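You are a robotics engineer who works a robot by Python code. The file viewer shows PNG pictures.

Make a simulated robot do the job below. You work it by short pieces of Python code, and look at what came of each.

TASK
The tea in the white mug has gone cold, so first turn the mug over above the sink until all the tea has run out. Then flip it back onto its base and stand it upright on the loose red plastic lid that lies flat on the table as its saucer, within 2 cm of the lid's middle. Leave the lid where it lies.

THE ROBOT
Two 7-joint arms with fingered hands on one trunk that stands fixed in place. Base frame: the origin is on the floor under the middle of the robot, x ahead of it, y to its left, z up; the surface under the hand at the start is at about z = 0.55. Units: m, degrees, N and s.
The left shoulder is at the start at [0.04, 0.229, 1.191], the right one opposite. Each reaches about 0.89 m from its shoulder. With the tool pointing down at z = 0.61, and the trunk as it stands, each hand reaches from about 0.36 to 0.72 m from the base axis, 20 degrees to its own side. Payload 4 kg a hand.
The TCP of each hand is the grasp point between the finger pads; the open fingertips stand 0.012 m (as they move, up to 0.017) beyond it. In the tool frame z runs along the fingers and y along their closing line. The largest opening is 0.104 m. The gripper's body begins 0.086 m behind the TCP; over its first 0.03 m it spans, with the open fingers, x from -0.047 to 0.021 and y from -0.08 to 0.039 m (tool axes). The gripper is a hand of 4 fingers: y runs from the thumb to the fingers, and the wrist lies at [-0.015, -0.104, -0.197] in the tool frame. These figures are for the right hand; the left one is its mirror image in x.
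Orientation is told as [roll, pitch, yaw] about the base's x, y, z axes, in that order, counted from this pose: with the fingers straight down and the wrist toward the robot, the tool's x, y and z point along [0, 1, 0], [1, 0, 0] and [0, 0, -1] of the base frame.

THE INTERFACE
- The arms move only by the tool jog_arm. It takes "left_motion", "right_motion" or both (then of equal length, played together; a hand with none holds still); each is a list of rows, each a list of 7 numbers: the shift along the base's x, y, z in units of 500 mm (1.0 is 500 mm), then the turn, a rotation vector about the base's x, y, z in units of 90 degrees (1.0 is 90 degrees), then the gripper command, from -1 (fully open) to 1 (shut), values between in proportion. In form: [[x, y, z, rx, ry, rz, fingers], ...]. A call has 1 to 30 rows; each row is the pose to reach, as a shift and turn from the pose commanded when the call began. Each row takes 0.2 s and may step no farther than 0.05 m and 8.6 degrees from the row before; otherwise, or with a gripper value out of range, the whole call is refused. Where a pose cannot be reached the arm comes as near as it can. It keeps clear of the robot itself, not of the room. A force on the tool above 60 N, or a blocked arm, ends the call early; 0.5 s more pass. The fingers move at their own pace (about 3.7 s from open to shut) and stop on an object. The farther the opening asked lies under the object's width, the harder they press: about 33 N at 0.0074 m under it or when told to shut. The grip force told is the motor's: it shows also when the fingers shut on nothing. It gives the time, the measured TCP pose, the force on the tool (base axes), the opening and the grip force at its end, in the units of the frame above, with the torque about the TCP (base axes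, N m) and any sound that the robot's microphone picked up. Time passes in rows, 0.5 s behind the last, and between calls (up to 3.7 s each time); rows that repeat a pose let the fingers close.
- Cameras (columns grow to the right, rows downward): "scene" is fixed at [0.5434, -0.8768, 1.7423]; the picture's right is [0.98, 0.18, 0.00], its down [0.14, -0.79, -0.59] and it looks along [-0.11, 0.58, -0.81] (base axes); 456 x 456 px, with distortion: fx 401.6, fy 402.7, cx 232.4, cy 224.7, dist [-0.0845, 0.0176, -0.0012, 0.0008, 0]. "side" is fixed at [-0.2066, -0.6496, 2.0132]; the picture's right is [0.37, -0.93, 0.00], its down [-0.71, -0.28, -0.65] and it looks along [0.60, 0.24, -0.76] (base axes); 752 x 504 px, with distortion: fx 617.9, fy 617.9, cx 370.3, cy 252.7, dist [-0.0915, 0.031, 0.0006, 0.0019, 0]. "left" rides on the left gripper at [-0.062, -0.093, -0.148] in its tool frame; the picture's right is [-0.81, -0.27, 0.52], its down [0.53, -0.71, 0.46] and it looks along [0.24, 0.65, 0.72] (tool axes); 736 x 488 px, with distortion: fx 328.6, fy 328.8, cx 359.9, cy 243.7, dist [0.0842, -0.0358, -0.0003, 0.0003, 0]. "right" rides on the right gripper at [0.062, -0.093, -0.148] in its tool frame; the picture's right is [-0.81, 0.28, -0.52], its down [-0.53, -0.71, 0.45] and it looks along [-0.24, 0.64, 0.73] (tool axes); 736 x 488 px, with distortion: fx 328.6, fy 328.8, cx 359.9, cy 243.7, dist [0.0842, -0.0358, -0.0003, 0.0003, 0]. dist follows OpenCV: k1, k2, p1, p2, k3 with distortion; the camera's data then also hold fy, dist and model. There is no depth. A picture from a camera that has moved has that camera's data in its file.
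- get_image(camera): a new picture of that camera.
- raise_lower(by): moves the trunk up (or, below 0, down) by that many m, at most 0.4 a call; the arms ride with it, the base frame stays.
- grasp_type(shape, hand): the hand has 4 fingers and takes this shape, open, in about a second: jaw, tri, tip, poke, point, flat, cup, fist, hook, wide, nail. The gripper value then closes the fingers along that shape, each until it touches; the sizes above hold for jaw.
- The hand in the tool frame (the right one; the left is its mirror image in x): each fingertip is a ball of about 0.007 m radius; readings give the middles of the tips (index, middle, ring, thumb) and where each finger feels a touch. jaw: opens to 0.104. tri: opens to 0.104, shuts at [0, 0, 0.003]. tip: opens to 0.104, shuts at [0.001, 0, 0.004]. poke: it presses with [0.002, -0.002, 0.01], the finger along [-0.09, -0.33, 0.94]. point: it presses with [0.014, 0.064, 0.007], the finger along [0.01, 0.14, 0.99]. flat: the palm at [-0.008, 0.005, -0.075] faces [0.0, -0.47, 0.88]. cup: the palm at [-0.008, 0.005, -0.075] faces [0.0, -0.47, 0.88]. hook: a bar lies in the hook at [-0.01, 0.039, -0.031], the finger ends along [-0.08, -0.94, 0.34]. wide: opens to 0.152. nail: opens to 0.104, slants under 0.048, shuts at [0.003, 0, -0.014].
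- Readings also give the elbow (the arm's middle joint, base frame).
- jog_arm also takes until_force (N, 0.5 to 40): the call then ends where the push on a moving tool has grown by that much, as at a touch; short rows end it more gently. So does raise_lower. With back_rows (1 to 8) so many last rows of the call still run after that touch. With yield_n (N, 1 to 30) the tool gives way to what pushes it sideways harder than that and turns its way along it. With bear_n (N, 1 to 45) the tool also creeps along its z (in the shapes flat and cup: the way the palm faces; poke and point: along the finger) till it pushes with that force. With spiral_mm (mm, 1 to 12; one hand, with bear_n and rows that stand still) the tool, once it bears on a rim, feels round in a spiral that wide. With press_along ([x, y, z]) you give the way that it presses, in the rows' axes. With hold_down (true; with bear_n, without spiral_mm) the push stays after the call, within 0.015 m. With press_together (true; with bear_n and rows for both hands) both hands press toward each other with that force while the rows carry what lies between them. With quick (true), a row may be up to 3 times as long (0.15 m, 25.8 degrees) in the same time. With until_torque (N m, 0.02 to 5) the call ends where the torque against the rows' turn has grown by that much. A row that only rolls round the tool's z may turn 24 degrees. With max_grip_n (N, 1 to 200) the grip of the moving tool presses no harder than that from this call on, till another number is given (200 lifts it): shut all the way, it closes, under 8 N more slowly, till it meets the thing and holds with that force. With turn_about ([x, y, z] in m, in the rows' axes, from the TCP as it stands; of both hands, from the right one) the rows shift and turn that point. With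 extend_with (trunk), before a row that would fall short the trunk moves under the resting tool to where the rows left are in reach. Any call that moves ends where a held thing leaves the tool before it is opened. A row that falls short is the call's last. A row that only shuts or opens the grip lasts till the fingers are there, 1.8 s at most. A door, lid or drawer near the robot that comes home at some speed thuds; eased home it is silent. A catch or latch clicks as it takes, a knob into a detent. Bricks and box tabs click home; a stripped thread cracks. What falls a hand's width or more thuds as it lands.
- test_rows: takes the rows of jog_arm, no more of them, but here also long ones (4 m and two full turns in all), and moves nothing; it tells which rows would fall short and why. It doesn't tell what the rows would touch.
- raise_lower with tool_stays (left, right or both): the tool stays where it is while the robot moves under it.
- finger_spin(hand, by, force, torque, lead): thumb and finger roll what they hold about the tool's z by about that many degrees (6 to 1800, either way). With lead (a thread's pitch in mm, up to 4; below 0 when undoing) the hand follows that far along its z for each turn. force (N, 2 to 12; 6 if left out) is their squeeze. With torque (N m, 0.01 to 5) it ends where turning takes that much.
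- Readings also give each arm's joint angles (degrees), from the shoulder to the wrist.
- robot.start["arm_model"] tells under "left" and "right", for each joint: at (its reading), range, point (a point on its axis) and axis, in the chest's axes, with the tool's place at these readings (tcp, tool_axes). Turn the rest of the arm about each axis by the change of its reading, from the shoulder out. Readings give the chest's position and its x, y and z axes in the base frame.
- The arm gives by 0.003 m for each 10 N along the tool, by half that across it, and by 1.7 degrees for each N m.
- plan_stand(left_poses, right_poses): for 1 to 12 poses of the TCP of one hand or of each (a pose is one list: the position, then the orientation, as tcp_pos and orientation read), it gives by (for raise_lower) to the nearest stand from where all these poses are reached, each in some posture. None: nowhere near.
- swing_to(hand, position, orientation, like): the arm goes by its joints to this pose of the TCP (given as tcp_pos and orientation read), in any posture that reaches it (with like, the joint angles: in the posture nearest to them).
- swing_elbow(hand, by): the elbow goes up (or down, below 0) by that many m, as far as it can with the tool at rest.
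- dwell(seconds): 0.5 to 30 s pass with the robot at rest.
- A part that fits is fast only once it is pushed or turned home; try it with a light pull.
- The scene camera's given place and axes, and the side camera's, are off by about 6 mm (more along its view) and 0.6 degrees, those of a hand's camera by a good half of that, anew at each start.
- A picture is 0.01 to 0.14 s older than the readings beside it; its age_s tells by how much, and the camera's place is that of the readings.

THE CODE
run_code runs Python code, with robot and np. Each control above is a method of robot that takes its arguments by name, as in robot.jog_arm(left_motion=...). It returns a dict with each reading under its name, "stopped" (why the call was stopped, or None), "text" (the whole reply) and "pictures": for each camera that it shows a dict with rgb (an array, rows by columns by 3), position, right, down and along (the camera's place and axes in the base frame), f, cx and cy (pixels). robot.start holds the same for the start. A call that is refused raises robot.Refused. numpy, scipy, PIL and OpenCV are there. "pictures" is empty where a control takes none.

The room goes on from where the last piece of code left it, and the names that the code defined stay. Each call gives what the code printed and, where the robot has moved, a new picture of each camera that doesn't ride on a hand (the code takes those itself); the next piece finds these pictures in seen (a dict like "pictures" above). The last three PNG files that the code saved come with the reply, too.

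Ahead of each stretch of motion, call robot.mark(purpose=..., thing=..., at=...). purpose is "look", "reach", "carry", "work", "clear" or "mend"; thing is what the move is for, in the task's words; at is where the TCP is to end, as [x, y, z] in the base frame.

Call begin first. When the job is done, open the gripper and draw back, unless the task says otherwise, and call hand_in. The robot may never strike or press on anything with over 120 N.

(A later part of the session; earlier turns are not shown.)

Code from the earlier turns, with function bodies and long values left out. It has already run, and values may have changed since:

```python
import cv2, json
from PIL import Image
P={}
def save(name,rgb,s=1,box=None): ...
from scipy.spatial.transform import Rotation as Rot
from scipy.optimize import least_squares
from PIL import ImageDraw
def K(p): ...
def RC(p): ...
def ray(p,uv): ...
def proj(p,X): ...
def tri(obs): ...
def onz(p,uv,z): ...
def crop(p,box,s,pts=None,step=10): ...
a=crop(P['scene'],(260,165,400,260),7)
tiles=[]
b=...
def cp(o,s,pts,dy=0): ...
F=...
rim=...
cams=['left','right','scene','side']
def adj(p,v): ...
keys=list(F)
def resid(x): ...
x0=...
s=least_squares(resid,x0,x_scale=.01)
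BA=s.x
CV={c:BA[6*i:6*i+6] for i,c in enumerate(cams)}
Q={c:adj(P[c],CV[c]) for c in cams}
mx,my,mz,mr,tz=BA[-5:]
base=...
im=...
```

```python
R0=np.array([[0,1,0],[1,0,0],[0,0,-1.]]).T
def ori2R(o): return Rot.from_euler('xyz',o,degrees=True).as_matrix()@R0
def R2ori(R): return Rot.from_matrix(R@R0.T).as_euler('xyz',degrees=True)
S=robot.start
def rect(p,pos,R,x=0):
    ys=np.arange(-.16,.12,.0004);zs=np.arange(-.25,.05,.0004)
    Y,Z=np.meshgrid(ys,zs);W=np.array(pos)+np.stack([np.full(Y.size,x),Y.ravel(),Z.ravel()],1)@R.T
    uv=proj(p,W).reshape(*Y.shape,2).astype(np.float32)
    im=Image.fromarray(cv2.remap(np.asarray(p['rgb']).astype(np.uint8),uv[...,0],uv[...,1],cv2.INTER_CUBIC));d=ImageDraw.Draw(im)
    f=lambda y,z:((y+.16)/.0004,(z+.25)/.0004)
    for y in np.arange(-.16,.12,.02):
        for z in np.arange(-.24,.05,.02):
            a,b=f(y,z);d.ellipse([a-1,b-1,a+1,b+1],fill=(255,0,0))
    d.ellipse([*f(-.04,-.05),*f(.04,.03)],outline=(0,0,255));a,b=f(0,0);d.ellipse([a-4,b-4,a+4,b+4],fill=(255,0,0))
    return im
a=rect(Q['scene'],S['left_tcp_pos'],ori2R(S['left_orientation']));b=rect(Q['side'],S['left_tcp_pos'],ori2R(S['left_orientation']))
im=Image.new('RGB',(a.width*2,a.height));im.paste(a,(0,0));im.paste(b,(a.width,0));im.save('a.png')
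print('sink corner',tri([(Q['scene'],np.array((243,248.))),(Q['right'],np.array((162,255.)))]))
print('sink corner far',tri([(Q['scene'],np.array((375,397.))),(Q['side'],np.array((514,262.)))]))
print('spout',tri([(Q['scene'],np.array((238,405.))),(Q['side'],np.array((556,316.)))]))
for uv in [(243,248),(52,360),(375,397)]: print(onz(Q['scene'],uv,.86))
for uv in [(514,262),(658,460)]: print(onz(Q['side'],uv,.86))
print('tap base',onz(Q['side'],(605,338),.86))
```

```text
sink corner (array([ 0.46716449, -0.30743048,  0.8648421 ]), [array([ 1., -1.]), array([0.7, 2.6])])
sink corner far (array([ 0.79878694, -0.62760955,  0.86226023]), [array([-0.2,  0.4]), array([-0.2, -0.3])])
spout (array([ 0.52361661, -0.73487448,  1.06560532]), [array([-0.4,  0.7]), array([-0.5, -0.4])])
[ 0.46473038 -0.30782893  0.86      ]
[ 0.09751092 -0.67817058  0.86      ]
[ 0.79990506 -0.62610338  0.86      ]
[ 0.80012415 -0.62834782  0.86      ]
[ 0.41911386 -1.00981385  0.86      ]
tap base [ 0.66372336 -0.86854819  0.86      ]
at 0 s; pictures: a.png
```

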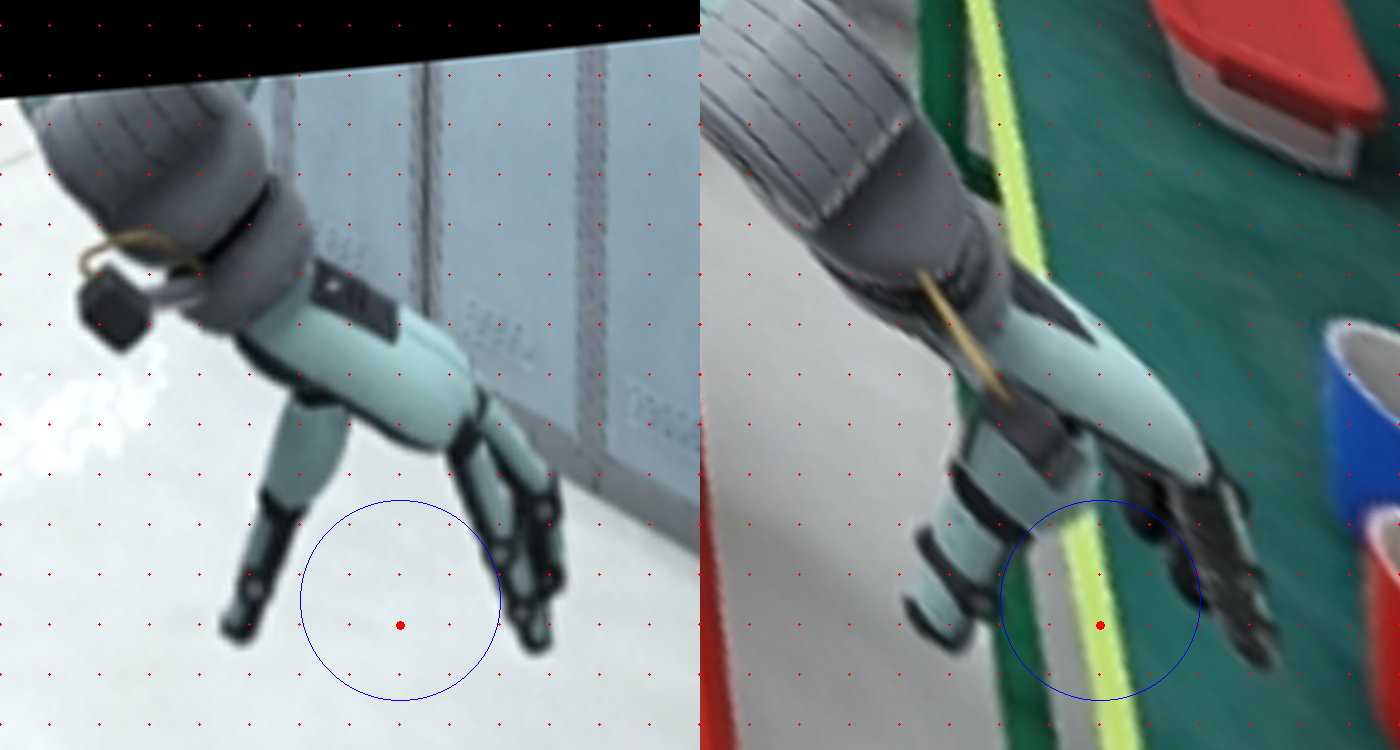

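```python
AM=S['arm_model']['right']
def fk(q,st=None):
    st=st or S
    T=np.eye(4);pts=[]
    for i in range(7):
        p=np.array(AM['point'][i]);a=np.array(AM['axis'][i]);a=a/np.linalg.norm(a)
        pts.append((T@np.r_[p,1])[:3])
        Ri=Rot.from_rotvec(a*np.radians(q[i]-AM['at'][i])).as_matrix();M=np.eye(4);M[:3,:3]=Ri;M[:3,3]=p-Ri@p;T=T@M
    C=np.array(st['chest axes']).T;c=np.array(st['chest position'])
    return c+C@(T@np.r_[AM['tcp'],1])[:3],C@T[:3,:3]@np.array(AM['tool_axes']).T,np.array(pts)@C.T+c
print(fk(S['right_joint angles']))
def graspR(phi,pitch):
    f,p=np.radians([phi,pitch]);z=np.array([np.cos(f)*np.cos(p),np.sin(f)*np.cos(p),-np.sin(p)]);y=np.array([np.sin(f),-np.cos(f),0]);return np.stack([np.cross(y,z),y,z],1)
def rv(ax,deg): return Rot.from_rotvec(np.array(ax,float)/np.linalg.norm(ax)*np.radians(deg)).as_matrix()
def hd(a): return np.array([np.cos(np.radians(a)),np.sin(np.radians(a)),0])
def ik(p,R,q0):
    lo,hi=np.array(AM['range']).T
    def f(q):
        a,b,_=fk(q);return np.r_[(a-p)*1000,Rot.from_matrix(b@R.T).as_rotvec()*300,(q-q0)*.02]
    s=least_squares(f,np.clip(q0,lo+.01,hi-.01),bounds=(lo,hi));return s.x,np.linalg.norm(s.fun[:6])
def rows(poses,p0,R0_,g):
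    g=np.broadcast_to(g,len(poses))
    return [[*map(float,(p-p0)/.5),*map(float,Rot.from_matrix(R@R0_.T).as_rotvec()/(np.pi/2)),float(gi)] for (p,R),gi in zip(poses,g)]
def lerp(a,b,n):
    w=Rot.from_matrix(b[1]@a[1].T).as_rotvec()
    return [(a[0]+(b[0]-a[0])*t,Rot.from_rotvec(w*t).as_matrix()@a[1]) for t in np.arange(1,n+1)/n]
st0=(np.array(S['right_tcp_pos']),ori2R(S['right_orientation']))
for phi,pit,phs in [(35,20,0),(35,20,15),(35,20,-15)]:
    G=(np.array([mx,my,.882]),graspR(phi,pit));pre=(G[0]-G[1][:,2]*.09+[0,0,.02],G[1])
    up=(G[0]+[0,0,.1],G[1]);sk=(np.array([.46,-.54,.98]),graspR(phs,pit))
    pour=[(sk[0]+[0,0,.05*max(0,(a-100)/70)],rv(hd(phs-30),-a)@sk[1]) for a in np.linspace(0,170,7)[1:]]
    L=(np.array([.783,-.072,.895]),graspR(42,pit))
    path=lerp(st0,pre,5)+[G,up]+lerp(up,sk,2)+pour+pour[-2::-1]+[sk]+lerp(sk,L,3)
    q=np.array(S['right_joint angles'])
    print(phi,pit,phs)
    for p,R in path:
        q,e=ik(p,R,q);pts=fk(q)[2];print(p.round(3),q.round(0),round(e,1),pts[3].round(2),pts[5].round(2))
    print(robot.test_rows(right_motion=rows(path,*st0,-1))['text'])
```

```text
-0.47936468,  1.34232444]]))
35 20 0
[ 0.397 -0.423  1.136] [ 57. 110. -41. 128.  94. -55.  42.] 0.0 [-0.03 -0.56  1.26] [ 0.27 -0.46  1.31]
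[ 0.436 -0.381  1.085] [ 57. 106. -53. 134.  70. -42.  74.] 0.0 [-0.01 -0.57  1.24] [ 0.28 -0.43  1.24]
[ 0.475 -0.34   1.034] [ 56.  96. -66. 136.  32. -40. 117.] 0.0 [ 0.04 -0.57  1.21] [ 0.29 -0.39  1.15]
[ 0.514 -0.298  0.983] [ 45.  82. -68. 134.  -1. -50. 151.] 0.0 [ 0.1  -0.57  1.14] [ 0.31 -0.34  1.07]
[ 0.553 -0.257  0.933] [ 36.  65. -67. 124. -20. -60. 170.] 0.0 [ 0.15 -0.53  1.06] [ 0.34 -0.28  0.99]
[ 0.622 -0.208  0.882] [ 39.  49. -69. 106. -23. -57. 169.] 0.0 [ 0.21 -0.47  1.  ] [ 0.41 -0.23  0.94]
[ 0.622 -0.208  0.982] [ 48.  53. -66. 117.  -8. -64. 159.] 0.0 [ 0.22 -0.49  1.05] [ 0.41 -0.23  1.04]
[ 0.541 -0.374  0.981] [ 29.  75. -53. 129. -12. -70. 172.] 0.0 [ 0.11 -0.55  1.1 ] [ 0.33 -0.33  1.03]
[ 0.46 -0.54  0.98] [-34.  57.  22. 128. -11. -62. 154.] 0.0 [-0.03 -0.52  1.02] [ 0.27 -0.44  1.03]
[ 0.46 -0.54  0.98] [-32.  67.  12. 128. -19. -75. 141.] 0.0 [-0.   -0.55  1.07] [ 0.28 -0.41  1.03]
[ 0.46 -0.54  0.98] [-22.  72.  -3. 127. -28. -84. 121.] 0.0 [ 0.03 -0.56  1.08] [ 0.29 -0.4   1.01]
[ 0.46 -0.54  0.98] [-14.  72. -15. 124. -40. -86.  97.] 0.0 [ 0.04 -0.55  1.07] [ 0.3  -0.39  0.99]
[ 0.46 -0.54  0.99] [-10.  73. -22. 122. -48. -85.  75.] 0.0 [ 0.05 -0.56  1.08] [ 0.3  -0.39  0.97]
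[ 0.46 -0.54  1.01] [ -9.  79. -26. 122. -53. -82.  54.] 0.0 [ 0.05 -0.56  1.1 ] [ 0.29 -0.4   0.97]
[ 0.46 -0.54  1.03] [-11.  86. -29. 123. -55. -78.  35.] 0.0 [ 0.06 -0.57  1.15] [ 0.28 -0.42  0.98]
[ 0.46 -0.54  1.01] [-10.  78. -25. 122. -54. -82.  54.] 0.0 [ 0.05 -0.56  1.1 ] [ 0.29 -0.4   0.97]
[ 0.46 -0.54  0.99] [-12.  72. -19. 122. -49. -84.  74.] 0.0 [ 0.05 -0.55  1.07] [ 0.3  -0.39  0.97]
[ 0.46 -0.54  0.98] [-17.  66.  -9. 124. -42. -83.  93.] 0.0 [ 0.03 -0.54  1.05] [ 0.3  -0.39  0.99]
[ 0.46 -0.54  0.98] [-22.  59.   5. 127. -32. -77. 108.] 0.0 [ 0.   -0.52  1.01] [ 0.29 -0.4   1.01]
[ 0.46 -0.54  0.98] [-23.  49.  16. 128. -21. -68. 121.] 0.0 [-0.02 -0.5   0.98] [ 0.28 -0.41  1.03]
[ 0.46 -0.54  0.98] [-23.  41.  24. 128.  -8. -59. 133.] 0.0 [-0.03 -0.46  0.95] [ 0.27 -0.44  1.03]
[ 0.568 -0.384  0.952] [ -0.  31.  -2. 121. -16. -59. 124.] 0.0 [ 0.07 -0.41  0.89] [ 0.36 -0.33  1.01]
[ 0.675 -0.228  0.923] [ 18.  18. -18. 101. -19. -49. 119.] 0.0 [ 0.17 -0.33  0.89] [ 0.46 -0.23  0.98]
[ 0.783 -0.072  0.895] [ 38.   3. -27.  64. -20. -30. 118.] 0.0 [ 0.28 -0.23  0.94] [ 0.57 -0.12  0.95]
every row is in reach
right fingertips at the last pose, as now bent (base frame): [[0.823, -0.111, 0.9], [0.82, -0.115, 0.884], [0.813, -0.122, 0.869], [0.742, -0.026, 0.895]]
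35 20 15
[ 0.397 -0.423  1.136] [ 57. 110. -41. 128.  94. -55.  42.] 0.0 [-0.03 -0.56  1.26] [ 0.27 -0.46  1.31]
[ 0.436 -0.381  1.085] [ 57. 106. -53. 134.  70. -42.  74.] 0.0 [-0.01 -0.57  1.24] [ 0.28 -0.43  1.24]
[ 0.475 -0.34   1.034] [ 56.  96. -66. 136.  32. -40. 117.] 0.0 [ 0.04 -0.57  1.21] [ 0.29 -0.39  1.15]
[ 0.514 -0.298  0.983] [ 45.  82. -68. 134.  -1. -50. 151.] 0.0 [ 0.1  -0.57  1.14] [ 0.31 -0.34  1.07]
[ 0.553 -0.257  0.933] [ 36.  65. -67. 124. -20. -60. 170.] 0.0 [ 0.15 -0.53  1.06] [ 0.34 -0.28  0.99]
[ 0.622 -0.208  0.882] [ 39.  49. -69. 106. -23. -57. 169.] 0.0 [ 0.21 -0.47  1.  ] [ 0.41 -0.23  0.94]
[ 0.622 -0.208  0.982] [ 48.  53. -66. 117.  -8. -64. 159.] 0.0 [ 0.22 -0.49  1.05] [ 0.41 -0.23  1.04]
[ 0.541 -0.374  0.981] [ 20.  78. -45. 127. -13. -58. 172.] 0.0 [ 0.09 -0.56  1.11] [ 0.32 -0.36  1.03]
[ 0.46 -0.54  0.98] [-44.  56.  34. 123.  -1. -38. 145.] 0.0 [-0.07 -0.52  1.04] [ 0.25 -0.49  1.03]
[ 0.46 -0.54  0.98] [-45.  60.  29. 126. -17. -48. 134.] 0.0 [-0.05 -0.54  1.06] [ 0.26 -0.46  1.03]
[ 0.46 -0.54  0.98] [-46.  67.  22. 126. -33. -58. 123.] 0.0 [-0.03 -0.55  1.08] [ 0.26 -0.44  1.01]
[ 0.46 -0.54  0.98] [-46.  75.  14. 124. -46. -68. 110.] 0.0 [ 0.   -0.56  1.11] [ 0.26 -0.43  0.99]
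[ 0.46 -0.54  0.99] [-47.  83.   8. 122. -55. -74.  93.] 0.0 [ 0.03 -0.57  1.14] [ 0.26 -0.43  0.97]
[ 0.46 -0.54  1.01] [-55.  81.  16. 121. -65. -69.  71.] 0.0 [ 0.02 -0.57  1.14] [ 0.26 -0.45  0.97]
[ 0.46 -0.54  1.03] [-62.  77.  26. 120. -74. -56.  50.] 0.0 [-0.   -0.57  1.14] [ 0.25 -0.47  0.98]
[ 0.46 -0.54  1.01] [-47.  74.  12. 121. -67. -62.  68.] 0.0 [-0.   -0.56  1.11] [ 0.26 -0.45  0.97]
[ 0.46 -0.54  0.99] [-38.  67.   9. 122. -59. -60.  83.] 0.0 [-0.02 -0.55  1.07] [ 0.26 -0.43  0.97]
[ 0.46 -0.54  0.98] [-36.  60.  14. 124. -47. -56.  97.] 0.0 [-0.03 -0.53  1.04] [ 0.26 -0.43  0.99]
[ 0.46 -0.54  0.98] [-36.  55.  22. 126. -30. -51. 108.] 0.0 [-0.05 -0.52  1.02] [ 0.26 -0.44  1.01]
[ 0.46 -0.54  0.98] [-36.  51.  28. 126. -12. -46. 119.] 0.0 [-0.06 -0.51  1.01] [ 0.26 -0.46  1.03]
[ 0.46 -0.54  0.98] [-36.  48.  33. 123.   7. -39. 129.] 0.0 [-0.07 -0.5   1.  ] [ 0.25 -0.49  1.03]
[ 0.568 -0.384  0.952] [ -3.  37.   1. 119.  -3. -48. 119.] 0.0 [ 0.06 -0.44  0.91] [ 0.35 -0.37  1.01]
[ 0.675 -0.228  0.923] [ 18.  20. -17. 100. -11. -45. 113.] 0.0 [ 0.17 -0.34  0.89] [ 0.46 -0.24  0.98]
[ 0.783 -0.072  0.895] [ 37.   1. -23.  64. -20. -29. 114.] 0.0 [ 0.27 -0.22  0.93] [ 0.57 -0.12  0.95]
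every row is in reach
right fingertips at the last pose, as now bent (base frame): [[0.823, -0.111, 0.9], [0.82, -0.115, 0.884], [0.813, -0.122, 0.869], [0.742, -0.026, 0.895]]
35 20 -15
[ 0.397 -0.423  1.136] [ 57. 110. -41. 128.  94. -55.  42.] 0.0 [-0.03 -0.56  1.26] [ 0.27 -0.46  1.31]
[ 0.436 -0.381  1.085] [ 57. 106. -53. 134.  70. -42.  74.] 0.0 [-0.01 -0.57  1.24] [ 0.28 -0.43  1.24]
[ 0.475 -0.34   1.034] [ 56.  96. -66. 136.  32. -40. 117.] 0.0 [ 0.04 -0.57  1.21] [ 0.29 -0.39  1.15]
[ 0.514 -0.298  0.983] [ 45.  82. -68. 134.  -1. -50. 151.] 0.0 [ 0.1  -0.57  1.14] [ 0.31 -0.34  1.07]
[ 0.553 -0.257  0.933] [ 36.  65. -67. 124. -20. -60. 170.] 0.0 [ 0.15 -0.53  1.06] [ 0.34 -0.28  0.99]
[ 0.622 -0.208  0.882] [ 39.  49. -69. 106. -23. -57. 169.] 0.0 [ 0.21 -0.47  1.  ] [ 0.41 -0.23  0.94]
[ 0.622 -0.208  0.982] [ 48.  53. -66. 117.  -8. -64. 159.] 0.0 [ 0.22 -0.49  1.05] [ 0.41 -0.23  1.04]
[ 0.541 -0.374  0.981] [ 35.  70. -58. 129. -11. -82. 172.] 0.0 [ 0.13 -0.54  1.08] [ 0.34 -0.3   1.03]
[ 0.46 -0.54  0.98] [-18.  71.  -2. 128. -11. -89. 172.] 0.0 [ 0.03 -0.55  1.07] [ 0.3  -0.39  1.03]
[ 0.46 -0.54  0.98] [ -4.  70. -16. 126. -17. -99. 144.] 0.0 [ 0.06 -0.55  1.06] [ 0.32 -0.37  1.03]
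[ 0.46 -0.54  0.98] [   6.   68.  -28.  123.  -27. -104.  117.] 0.0 [ 0.08 -0.54  1.05] [ 0.34 -0.36  1.01]
[ 0.46 -0.54  0.98] [  13.   67.  -38.  120.  -37. -105.   91.] 0.0 [ 0.1  -0.54  1.05] [ 0.34 -0.35  0.99]
[ 0.46 -0.54  0.99] [  16.   68.  -45.  118.  -44. -102.   67.] 0.0 [ 0.1  -0.54  1.05] [ 0.34 -0.35  0.97]
[ 0.46 -0.54  1.01] [ 19.  72. -50. 119. -47. -97.  43.] 0.0 [ 0.1  -0.55  1.07] [ 0.33 -0.36  0.97]
[ 0.46 -0.54  1.03] [ 20.  78. -54. 121. -47. -90.  20.] 0.0 [ 0.09 -0.56  1.1 ] [ 0.32 -0.38  0.98]
[ 0.46 -0.54  1.01] [ 18.  72. -49. 119. -47. -97.  42.] 0.0 [ 0.1  -0.55  1.07] [ 0.33 -0.36  0.97]
[ 0.46 -0.54  0.99] [  15.   68.  -43.  118.  -44. -102.   66.] 0.0 [ 0.1  -0.54  1.05] [ 0.34 -0.35  0.97]
[ 0.46 -0.54  0.98] [   9.   65.  -33.  120.  -38. -103.   89.] 0.0 [ 0.09 -0.54  1.04] [ 0.34 -0.35  0.99]
[ 0.46 -0.54  0.98] [   1.   63.  -20.  123.  -30. -101.  112.] 0.0 [ 0.07 -0.53  1.03] [ 0.34 -0.36  1.01]
[ 0.46 -0.54  0.98] [ -9.  57.  -4. 126. -25. -94. 131.] 0.0 [ 0.04 -0.52  1.  ] [ 0.32 -0.37  1.03]
[ 0.46 -0.54  0.98] [-15.  47.   9. 128. -20. -82. 148.] 0.0 [ 0.01 -0.49  0.96] [ 0.3  -0.39  1.03]
[ 0.568 -0.384  0.952] [  6.  36. -14. 120. -25. -73. 139.] 0.0 [ 0.1  -0.43  0.91] [ 0.37 -0.29  1.01]
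[ 0.675 -0.228  0.923] [ 22.  23. -28. 100. -25. -58. 133.] 0.0 [ 0.19 -0.35  0.9 ] [ 0.46 -0.21  0.98]
[ 0.783 -0.072  0.895] [ 41.   8. -37.  64. -21. -32. 130.] 0.0 [ 0.29 -0.26  0.95] [ 0.57 -0.12  0.95]
every row is in reach
right fingertips at the last pose, as now bent (base frame): [[0.823, -0.111, 0.9], [0.82, -0.115, 0.884], [0.813, -0.122, 0.869], [0.742, -0.026, 0.895]]
at 0 s; pictures: scene, side
```

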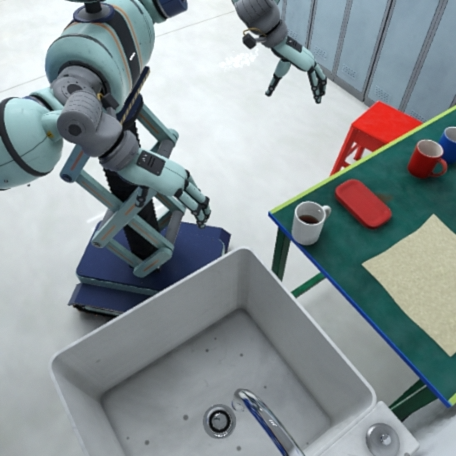

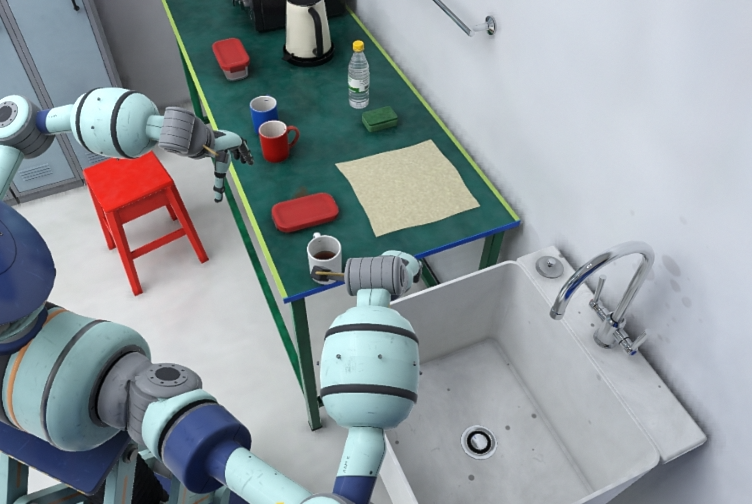

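```python
def bez(pts,t):
    pts=[np.array(p,float) for p in pts]
    while len(pts)>1: pts=[a+(b-a)*t for a,b in zip(pts,pts[1:])]
    return pts[0]
def slerp(A,B,t): return Rot.from_rotvec(Rot.from_matrix(B@A.T).as_rotvec()*t).as_matrix()@A
def ease(n,a=.3):
    t=(np.arange(n)+.5)/n;v=np.sin(np.minimum(1,np.minimum(t,1-t)/a)*np.pi/2);return np.cumsum(v)/v.sum()
def steps(c,ps):
    al=[c]+ps;return max(np.linalg.norm(b[0]-a[0]) for a,b in zip(al,al[1:])),max(np.degrees(Rot.from_matrix(b[1]@a[1].T).magnitude()) for a,b in zip(al,al[1:]))
def show(r): print('\n'.join(l for l in r['text'].split('\n') if not l.startswith('left_') or 'tcp' in l),'\nstopped:',r['stopped'])
RG=graspR(35,20)
pG=np.array([mx,my,.882])+hd(35)*.006
pPre=pG-RG[:,2]*.085
cur=st0
ps=[(bez([cur[0],pPre-RG[:,2]*.07+[0,0,.03],pPre],t),slerp(cur[1],RG,t)) for t in ease(16)]
print(steps(cur,ps))
t=robot.test_rows(right_motion=rows(ps+[(pG,RG)],*cur,-1))['text'];print(t)
if t.startswith('every row'):
    robot.mark(purpose='reach',thing='white mug',at=pG.tolist())
    r=robot.jog_arm(right_motion=rows(ps,*cur,-1));show(r);cur=ps[-1];print(cur[0],R2ori(cur[1]))
def pics(cs=cams): return {c:adj(robot.get_image(camera=c)['pictures'][c],CV[c]) for c in cs}
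def circ(c,r,n=36): a=np.linspace(0,2*np.pi,n,endpoint=False);return np.array(c)+r*np.stack([np.cos(a),np.sin(a),0*a],1)
Q1=pics()
def tips(r): return np.array(r['right_tcp_pos'])+np.array(r['right_fingertips'])@ori2R(r['right_orientation']).T
W=np.r_[circ([mx,my,mz],mr),tips(r)]
crop(Q1['left'],(300,150,736,488),3,proj(Q1['left'],W),20).save('a.png');crop(Q1['right'],(0,0,736,488),2,proj(Q1['right'],W),40).save('b.png')
```

```text
(np.float64(0.04247651410459693), np.float64(6.8948270475212965))
every row is in reach
right fingertips at the last pose, as now bent (base frame): [[0.661, -0.249, 0.887], [0.658, -0.252, 0.871], [0.65, -0.258, 0.856], [0.592, -0.155, 0.882]]
t: 4.5
left_tcp_pos: [0.5403, -0.0617, 1.16]
right_tcp_pos: [0.5567, -0.2496, 0.9124]
right_orientation: [70.0, -0.2, -55.1]
right_force: [0.6, -0.4, 1.3]
right_wrist_torque: [-0.03, 0.0, -0.01]
right_opening: 0.1039
right_gripper_force: 0.1
right_shape: jaw
right_fingertips: [[0.0061, 0.0579, 0.0036], [-0.0107, 0.0594, 0.0045], [-0.0277, 0.0596, -0.0001], [0.0002, -0.0588, 0.0017]]
right_joint angles: [20.3, 59.3, -51.2, 123.6, -23.9, -57.9, 163.4]
right_elbow: [0.1264, -0.5138, 1.0154]
right joints allow a turn about the tool's z of: [120.0, -60.0]
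trunk travel left (down, up): [-0.397, 0.11]
chest position: [0.0147, -0.0001, 1.1901]
chest axes: [[0.9999, 0.0001, -0.0134], [-0.0001, 1.0, 0.0], [0.0134, 0.0, 0.9999]] 
stopped: None
[ 0.56140771 -0.25041022  0.91107171] [ 7.00000000e+01 -1.27222187e-14 -5.50000000e+01]
at 4 s; pictures: scene, side, a.png, b.png
```

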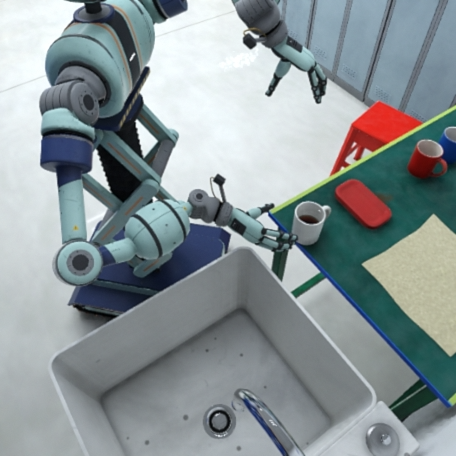

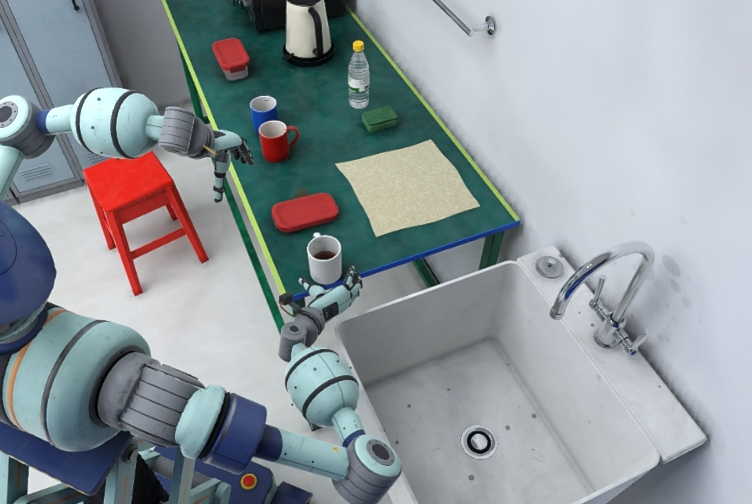

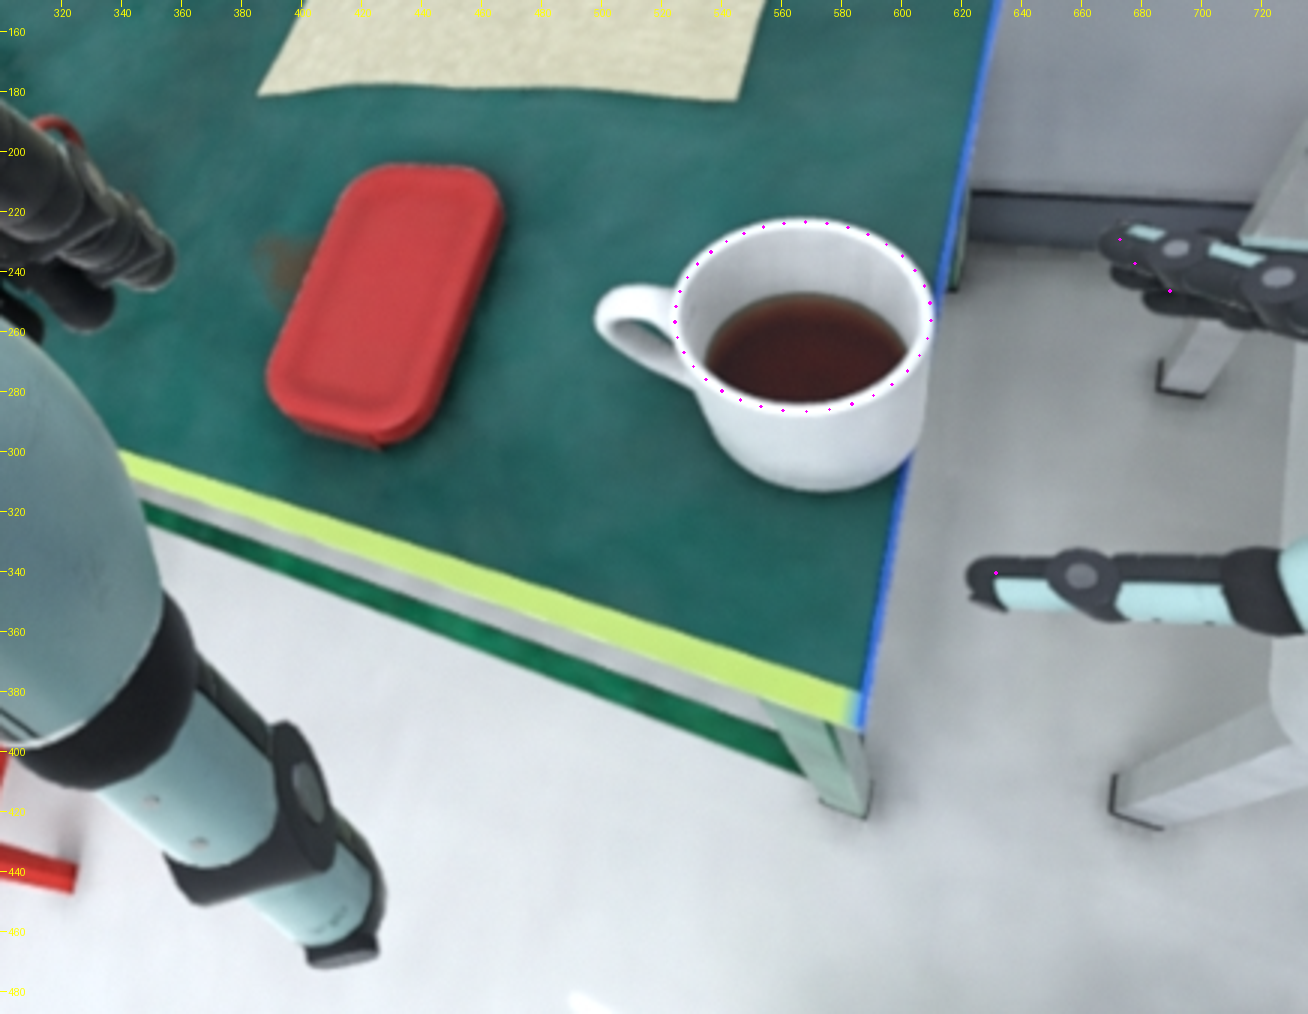

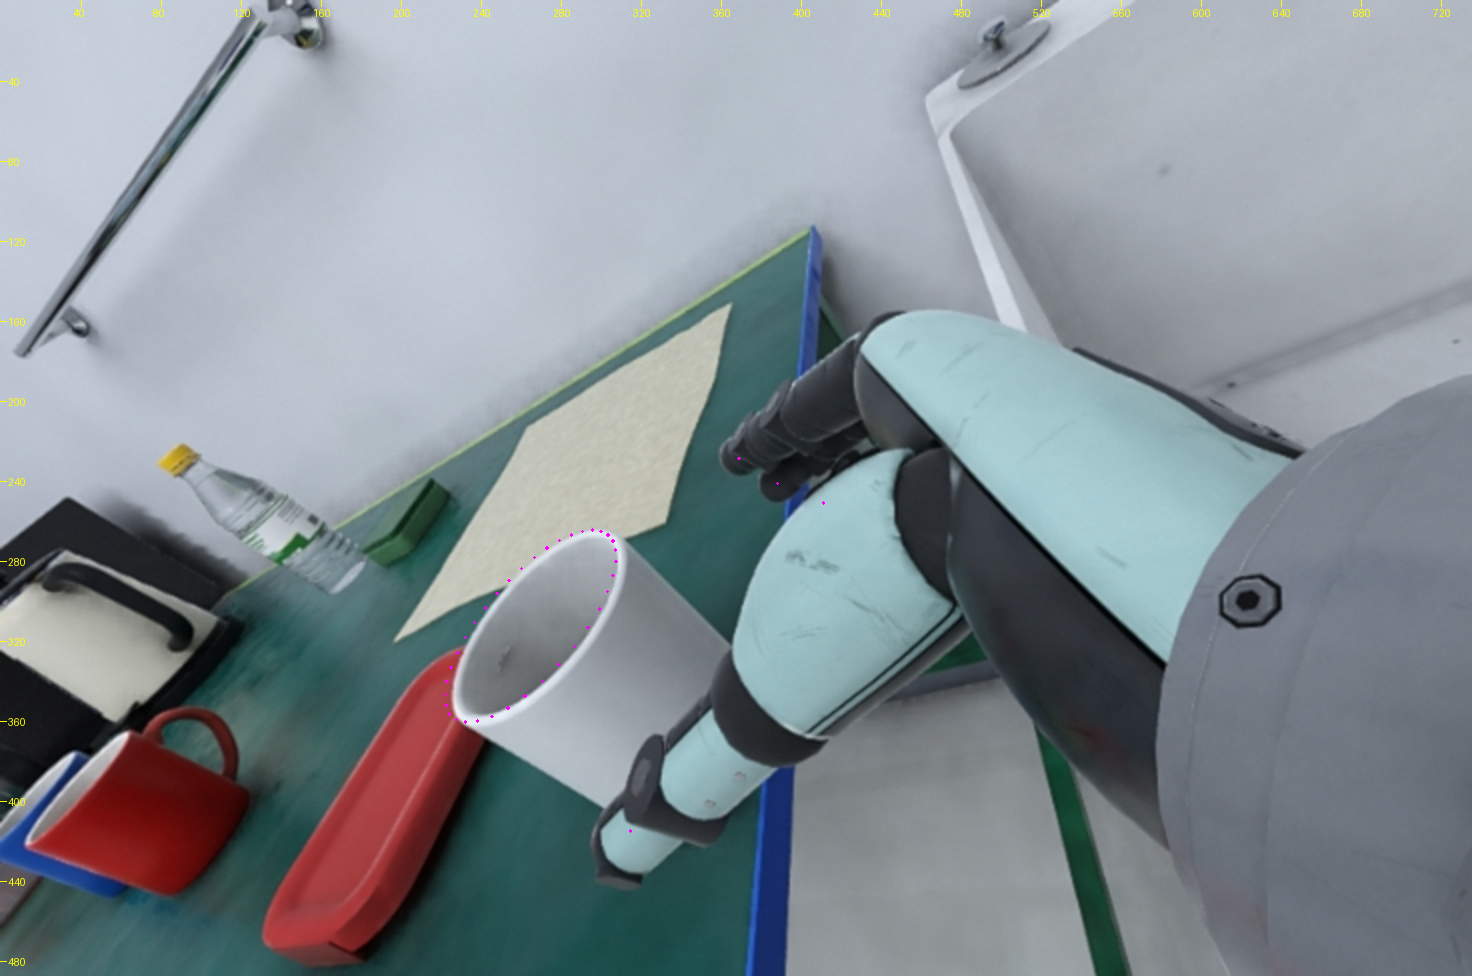

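```python
r1=r
P1={c:robot.get_image(camera=c)['pictures'][c] for c in cams}
crop(P1['right'],(120,250,350,488),5,None,20).save('a.png')
new={'A':(197,320.5),'B':(333,261),'C':(365.5,151),'D':(263,213.5),'tf':(405,113),'cap':(86,227)}
im=Image.new('RGB',(1200,200))
for i,(k,uv) in enumerate(new.items()):
    b=(int(uv[0])-12,int(uv[1])-12,int(uv[0])+13,int(uv[1])+13);im.paste(crop(P1['right'],b,8,[uv],5),(i*200,0))
im.save('b.png')
print(P1['right']['position'],P1['left']['position'])
```

```text
[ 0.408  -0.2409  1.0195] [ 0.4485 -0.1251  1.3089]
at 4 s; pictures: a.png, b.png
```

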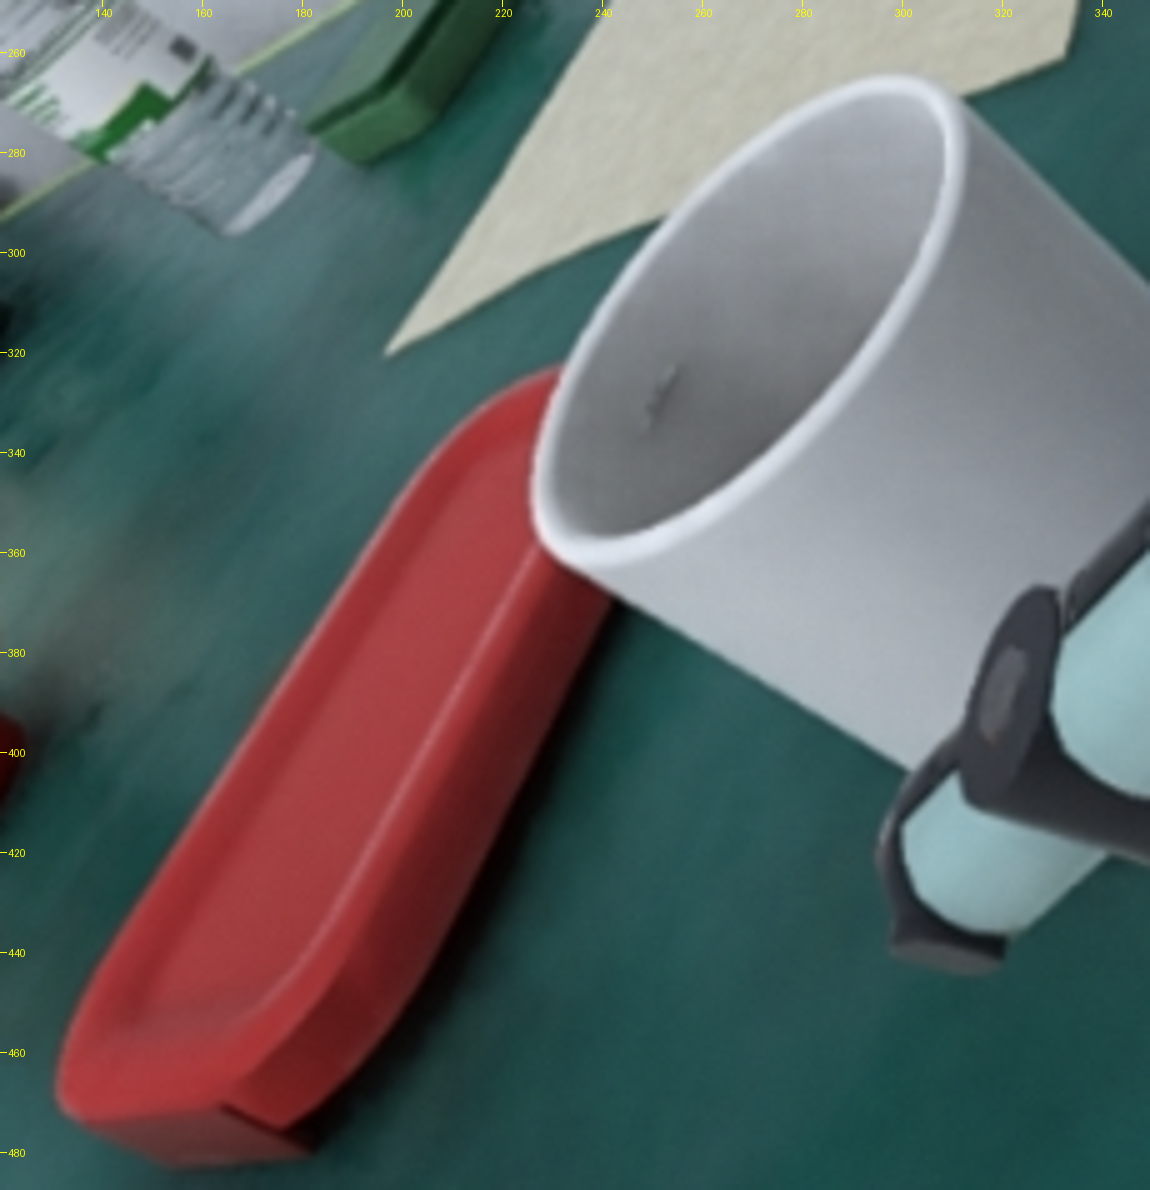

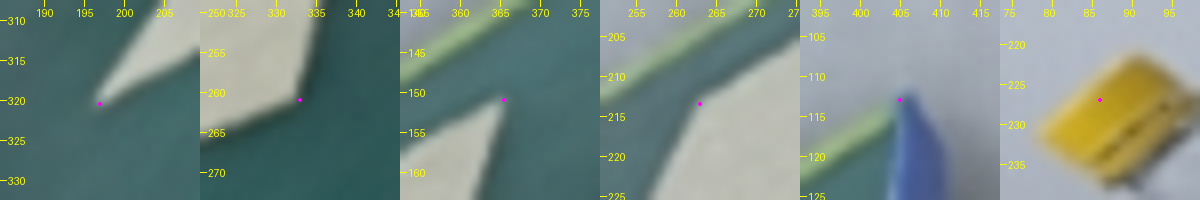

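```python
P['r1']=P1['right'];P['l1']=P1['left']
new={'A':(196.3,321),'B':(332.6,261),'C':(365.5,151),'D':(263,213.2),'tf':(405,112.3),'cap':(84.8,226)}
for k in new:F[k]['r1']=new[k]
rim['r1']=cp((120,250),5,[(890,83),(800,115),(690,205),(600,322),(552,420),(542,500),(595,550),(690,522),(790,440),(880,332),(940,225),(955,140)])
T1=tips(r1)
cm={'left':0,'right':1,'scene':2,'side':3,'r1':1,'l1':0}
def resid(x):
    Q={c:adj(P[c],x[6*i:6*i+6]) for c,i in cm.items()};r=[]
    for i,c in enumerate(cams):
        s=.55 if i<2 else 1
        r+=list(x[6*i:6*i+3]/(np.array([.004,.004,.007])*s))+list(x[6*i+3:6*i+6]/(np.radians(.4)*s))
    X=x[24:24+3*len(keys)].reshape(-1,3)
    for k,Xk in zip(keys,X):
        for c,uv in F[k].items(): r+=list((proj(Q[c],Xk)[0]-uv)/.7)
    cx,cy,cz,rr,tz=x[-5:]
    for c in rim:
        for uv in rim[c]:
            w=onz(Q[c],uv,cz);r.append((np.hypot(w[0]-cx,w[1]-cy)-rr)/.0013)
    for k,Xk in zip(keys,X):
        if k in('tc','tf'): r.append((Xk[2]-tz)/.001)
        if k in 'ABCD': r.append((Xk[2]-tz-.002)/.0015)
    r+=list((proj(Q['l1'],T1[0])[0]-(673.5,230.5))/2)+list((proj(Q['l1'],T1[3])[0]-(631,342.5))/2)+list((proj(Q['r1'],T1[0])[0]-(369.5,227.5))/1.5)
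    return np.array(r)
s=least_squares(resid,BA,x_scale=.01);print(s.cost,len(s.fun));BA=s.x
print(BA[:24].reshape(4,6).round(4));print(BA[-5:], np.sqrt(np.diag(np.linalg.inv(s.jac.T@s.jac)))[-5:])
CV={c:BA[6*i:6*i+6] for c,i in cm.items()};Q={c:adj(P[c],CV[c]) for c in cm}
mx,my,mz,mr,tz=BA[-5:]
def top(p,c,z,half=.11,res=.0005,yaw=43,marks=()):
    g=np.arange(-half,half,res);U,V=np.meshgrid(g,g)
    W=np.array([c[0],c[1],z])+U.reshape(-1,1)*hd(yaw-90)-V.reshape(-1,1)*hd(yaw)
    uv=proj(p,W).reshape(*U.shape,2).astype(np.float32)
    im=Image.fromarray(cv2.remap(np.asarray(p['rgb']).astype(np.uint8),uv[...,0],uv[...,1],cv2.INTER_CUBIC));d=ImageDraw.Draw(im);m=half/res
    d.line([m-8,m,m+8,m],fill=(255,255,0));d.line([m,m-8,m,m+8],fill=(255,255,0));d.rectangle([m-.085/res,m-.047/res,m+.085/res,m+.047/res],outline=(255,255,0));d.ellipse([m-.037/res]*2+[m+.037/res]*2,outline=(0,255,255))
    return im
im=Image.new('RGB',(1320,880))
for i,c in enumerate(['left','right','scene','side','r1']): im.paste(top(Q[c],(.783,-.072),tz+.015),(i%3*440,i//3*440))
im.save('a.png')
```

```text
17.671062154208443 150
[[-0.0011 -0.0005  0.0072 -0.0052 -0.0018  0.0006]
 [ 0.0006  0.0008 -0.0039  0.0033 -0.0035  0.0003]
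 [-0.0014  0.0014  0.0056 -0.0011  0.0011  0.0013]
 [ 0.0011  0.0014 -0.0011  0.0035 -0.0021  0.0085]]
[ 0.62436946 -0.20850614  0.9163203   0.03813719  0.82135091] [0.00132511 0.00078053 0.00127379 0.00023696 0.00166127]
at 4 s; pictures: a.png
```

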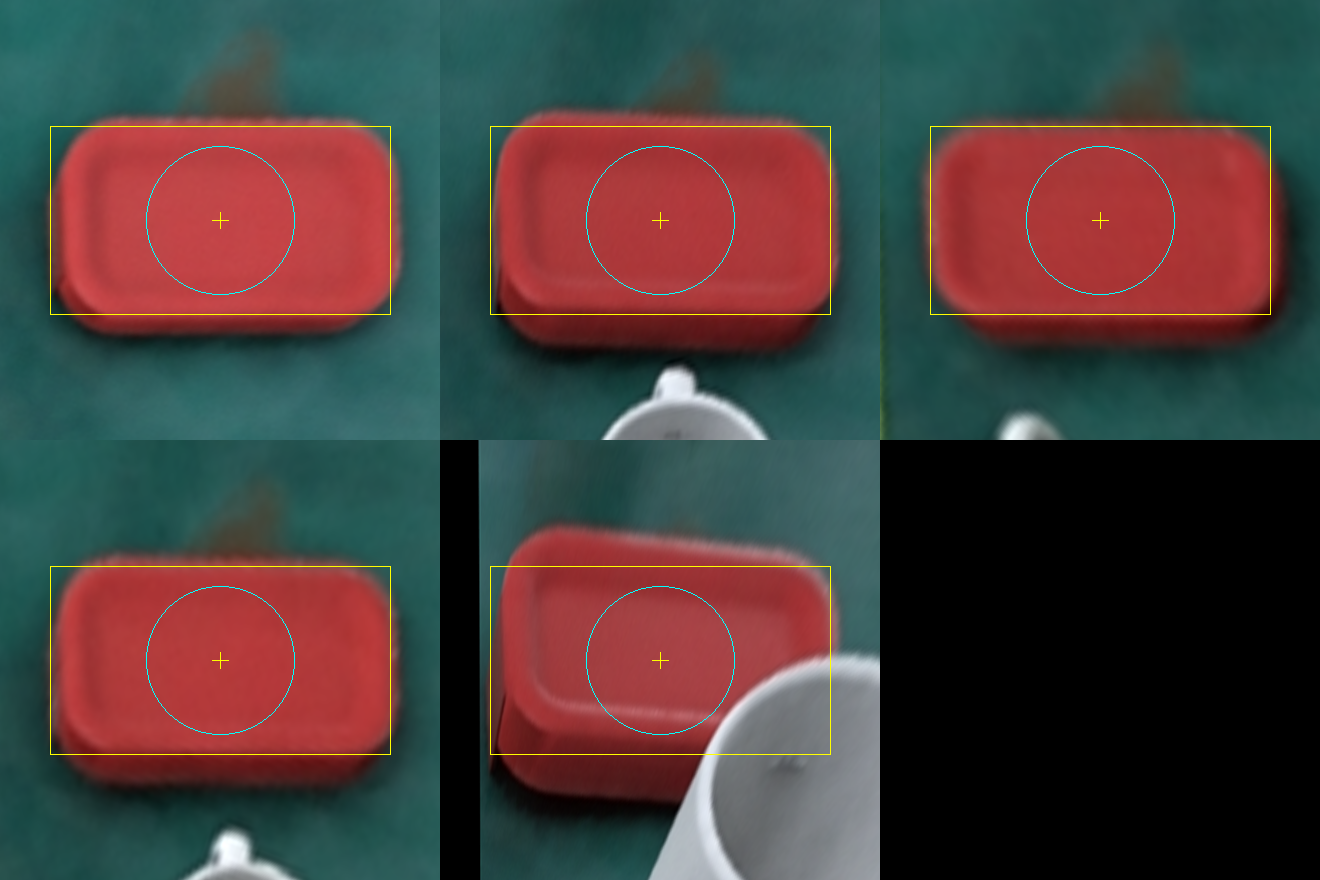

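```python
def lidpts(v):
    cx,cy,cz,yaw,L,Wd,rc,ta,tb,th=v
    pts=[]
    for sx,sy,a0 in[(1,1,0),(-1,1,90),(-1,-1,180),(1,-1,270)]:
        for a in np.radians(np.linspace(a0,a0+90,12)): pts.append([sx*(L/2-rc)+rc*np.cos(a),sy*(Wd/2-rc)+rc*np.sin(a)])
    pts=np.array(pts);W=np.array([cx,cy,cz])+pts[:,:1]*hd(yaw-90)+pts[:,1:]*hd(yaw);W[:,2]+=pts@[ta,tb]
    return np.r_[W,W-[0,0,th]]
def lidct(p,seed):
    im=cv2.resize(np.asarray(p['rgb']).astype(np.uint8),None,fx=4,fy=4,interpolation=cv2.INTER_CUBIC).astype(int);m=((im[...,0]-im[...,1]>25)).astype(np.uint8)
    n,l=cv2.connectedComponents(m);m=(l==l[seed[1]*4,seed[0]*4]).astype(np.uint8)
    return (max(cv2.findContours(m,cv2.RETR_EXTERNAL,cv2.CHAIN_APPROX_NONE)[0],key=len)[:,0]+.5)/4-.5
CT={c:lidct(P[c],sd) for c,sd in [('left',(428,250)),('right',(145,65)),('scene',(362,202)),('side',(305,210)),('r1',(190,400))]}
ang=np.radians(np.arange(0,360,5));D=np.stack([np.cos(ang),np.sin(ang)])
def lr(v):
    W=lidpts(v);r=[]
    for c in CT:
        e=(proj(Q[c],W)@D).max(0)-(CT[c]@D).max(0)
        if c=='r1': e=e[(ang>np.radians(30))&(ang<np.radians(245))]
        r+=list(e)
    return np.array(r)
s=least_squares(lr,[.785,-.074,.838,43,.17,.095,.025,0,0,.014],x_scale=[.01,.01,.01,5,.01,.01,.01,.1,.1,.01],loss='soft_l1',f_scale=.5);LID=s.x;print(LID.round(4),np.std(s.fun))
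crop(Q['r1'],(120,300,260,488),5,proj(Q['r1'],lidpts(LID)),20).save('a.png')
```

```text
[ 7.82900e-01 -7.51000e-02  8.44000e-01  4.35328e+01  1.68500e-01
  9.87000e-02  3.19000e-02 -2.78000e-02 -7.64000e-02  2.26000e-02] 0.549225882588515
at 4 s; pictures: a.png
```

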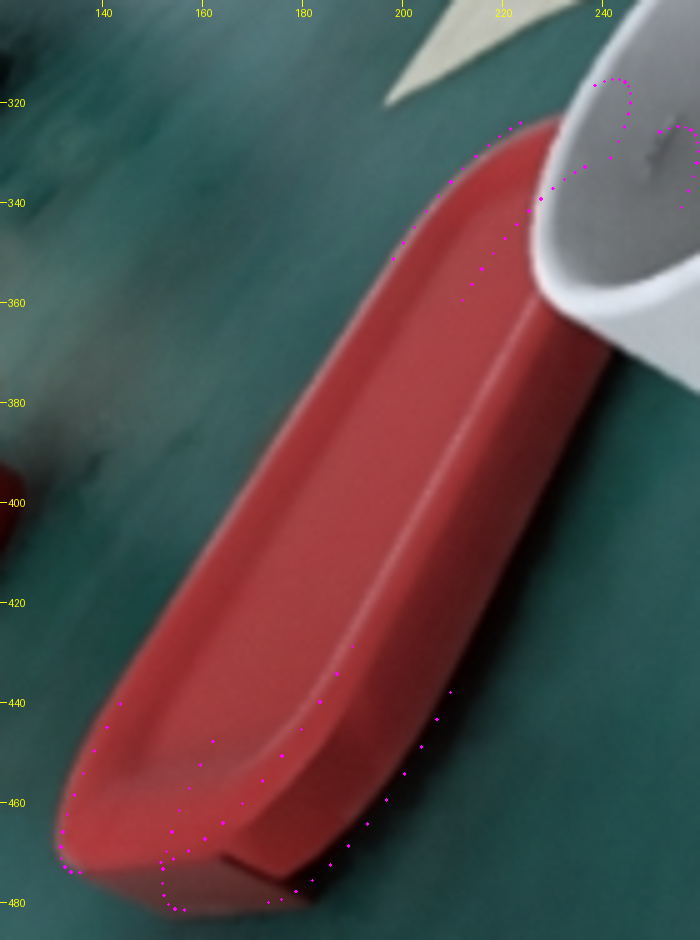

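```python
s=least_squares(lambda v:np.r_[lr(v),v[8]*3000],np.r_[LID[:8],0,.016],x_scale=[.01,.01,.01,5,.01,.01,.01,.1,.1,.01],loss='soft_l1',f_scale=.5);LID=s.x;print(LID.round(4),np.std(s.fun))
pG=np.array([mx,my,.878])+hd(35)*.007
cur=(np.array(r1['right_tcp_pos'])+[.0005,0,0],RG)
ps=[(cur[0]+(pG-cur[0])*t,RG) for t in ease(7)]
robot.mark(purpose='reach',thing='white mug',at=pG.tolist())
r=robot.jog_arm(right_motion=rows(ps+[ps[-1]],*cur,[-1]*7+[1]),max_grip_n=28);show(r);cur=ps[-1];print(pG)
Q2=pics();r2=r
W=np.r_[circ([mx,my,mz],mr),tips(r)]
crop(Q2['left'],(436,170,736,400),4,proj(Q2['left'],W),20).save('a.png');crop(Q2['right'],(0,0,736,488),2,proj(Q2['right'],W),40).save('b.png')
```

```text
[ 7.82700e-01 -7.55000e-02  8.41600e-01  4.34486e+01  1.70100e-01
  9.68000e-02  3.19000e-02 -2.69000e-02 -0.00000e+00  1.70000e-02] 0.5649007697065277
t: 8.1
left_tcp_pos: [0.5406, -0.0616, 1.1599]
right_tcp_pos: [0.6318, -0.2044, 0.8757]
right_orientation: [70.1, -0.3, -55.0]
right_force: [0.5, 1.5, -0.1]
right_wrist_torque: [-0.05, -0.07, 0.01]
right_opening: 0.067
right_gripper_force: 28.2
right_shape: jaw
right_fingertips: [[0.0064, 0.0424, 0.0037], [-0.0116, 0.0434, 0.0046], [-0.0279, 0.0438, -0.0001], [-0.0004, -0.0404, 0.0032]]
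right_touch: [[0.0066, 0.0386, 0.0031], [-0.0109, 0.0388, 0.0038], [-0.0275, 0.0393, -0.0009], [-0.0006, -0.0378, -0.0038]]
right_joint angles: [20.8, 39.3, -43.3, 106.3, -24.9, -50.3, 149.9]
right_elbow: [0.1613, -0.4284, 0.9376]
right joints allow a turn about the tool's z of: [150.0, -50.0]
trunk travel left (down, up): [-0.397, 0.11]
chest position: [0.0152, 0.0001, 1.1905]
chest axes: [[0.9999, 0.0, -0.0138], [0.0, 1.0, -0.0001], [0.0138, 0.0001, 0.9999]] 
stopped: None
[ 0.63010352 -0.2044911   0.878     ]
at 8 s; pictures: scene, side, a.png, b.png
```

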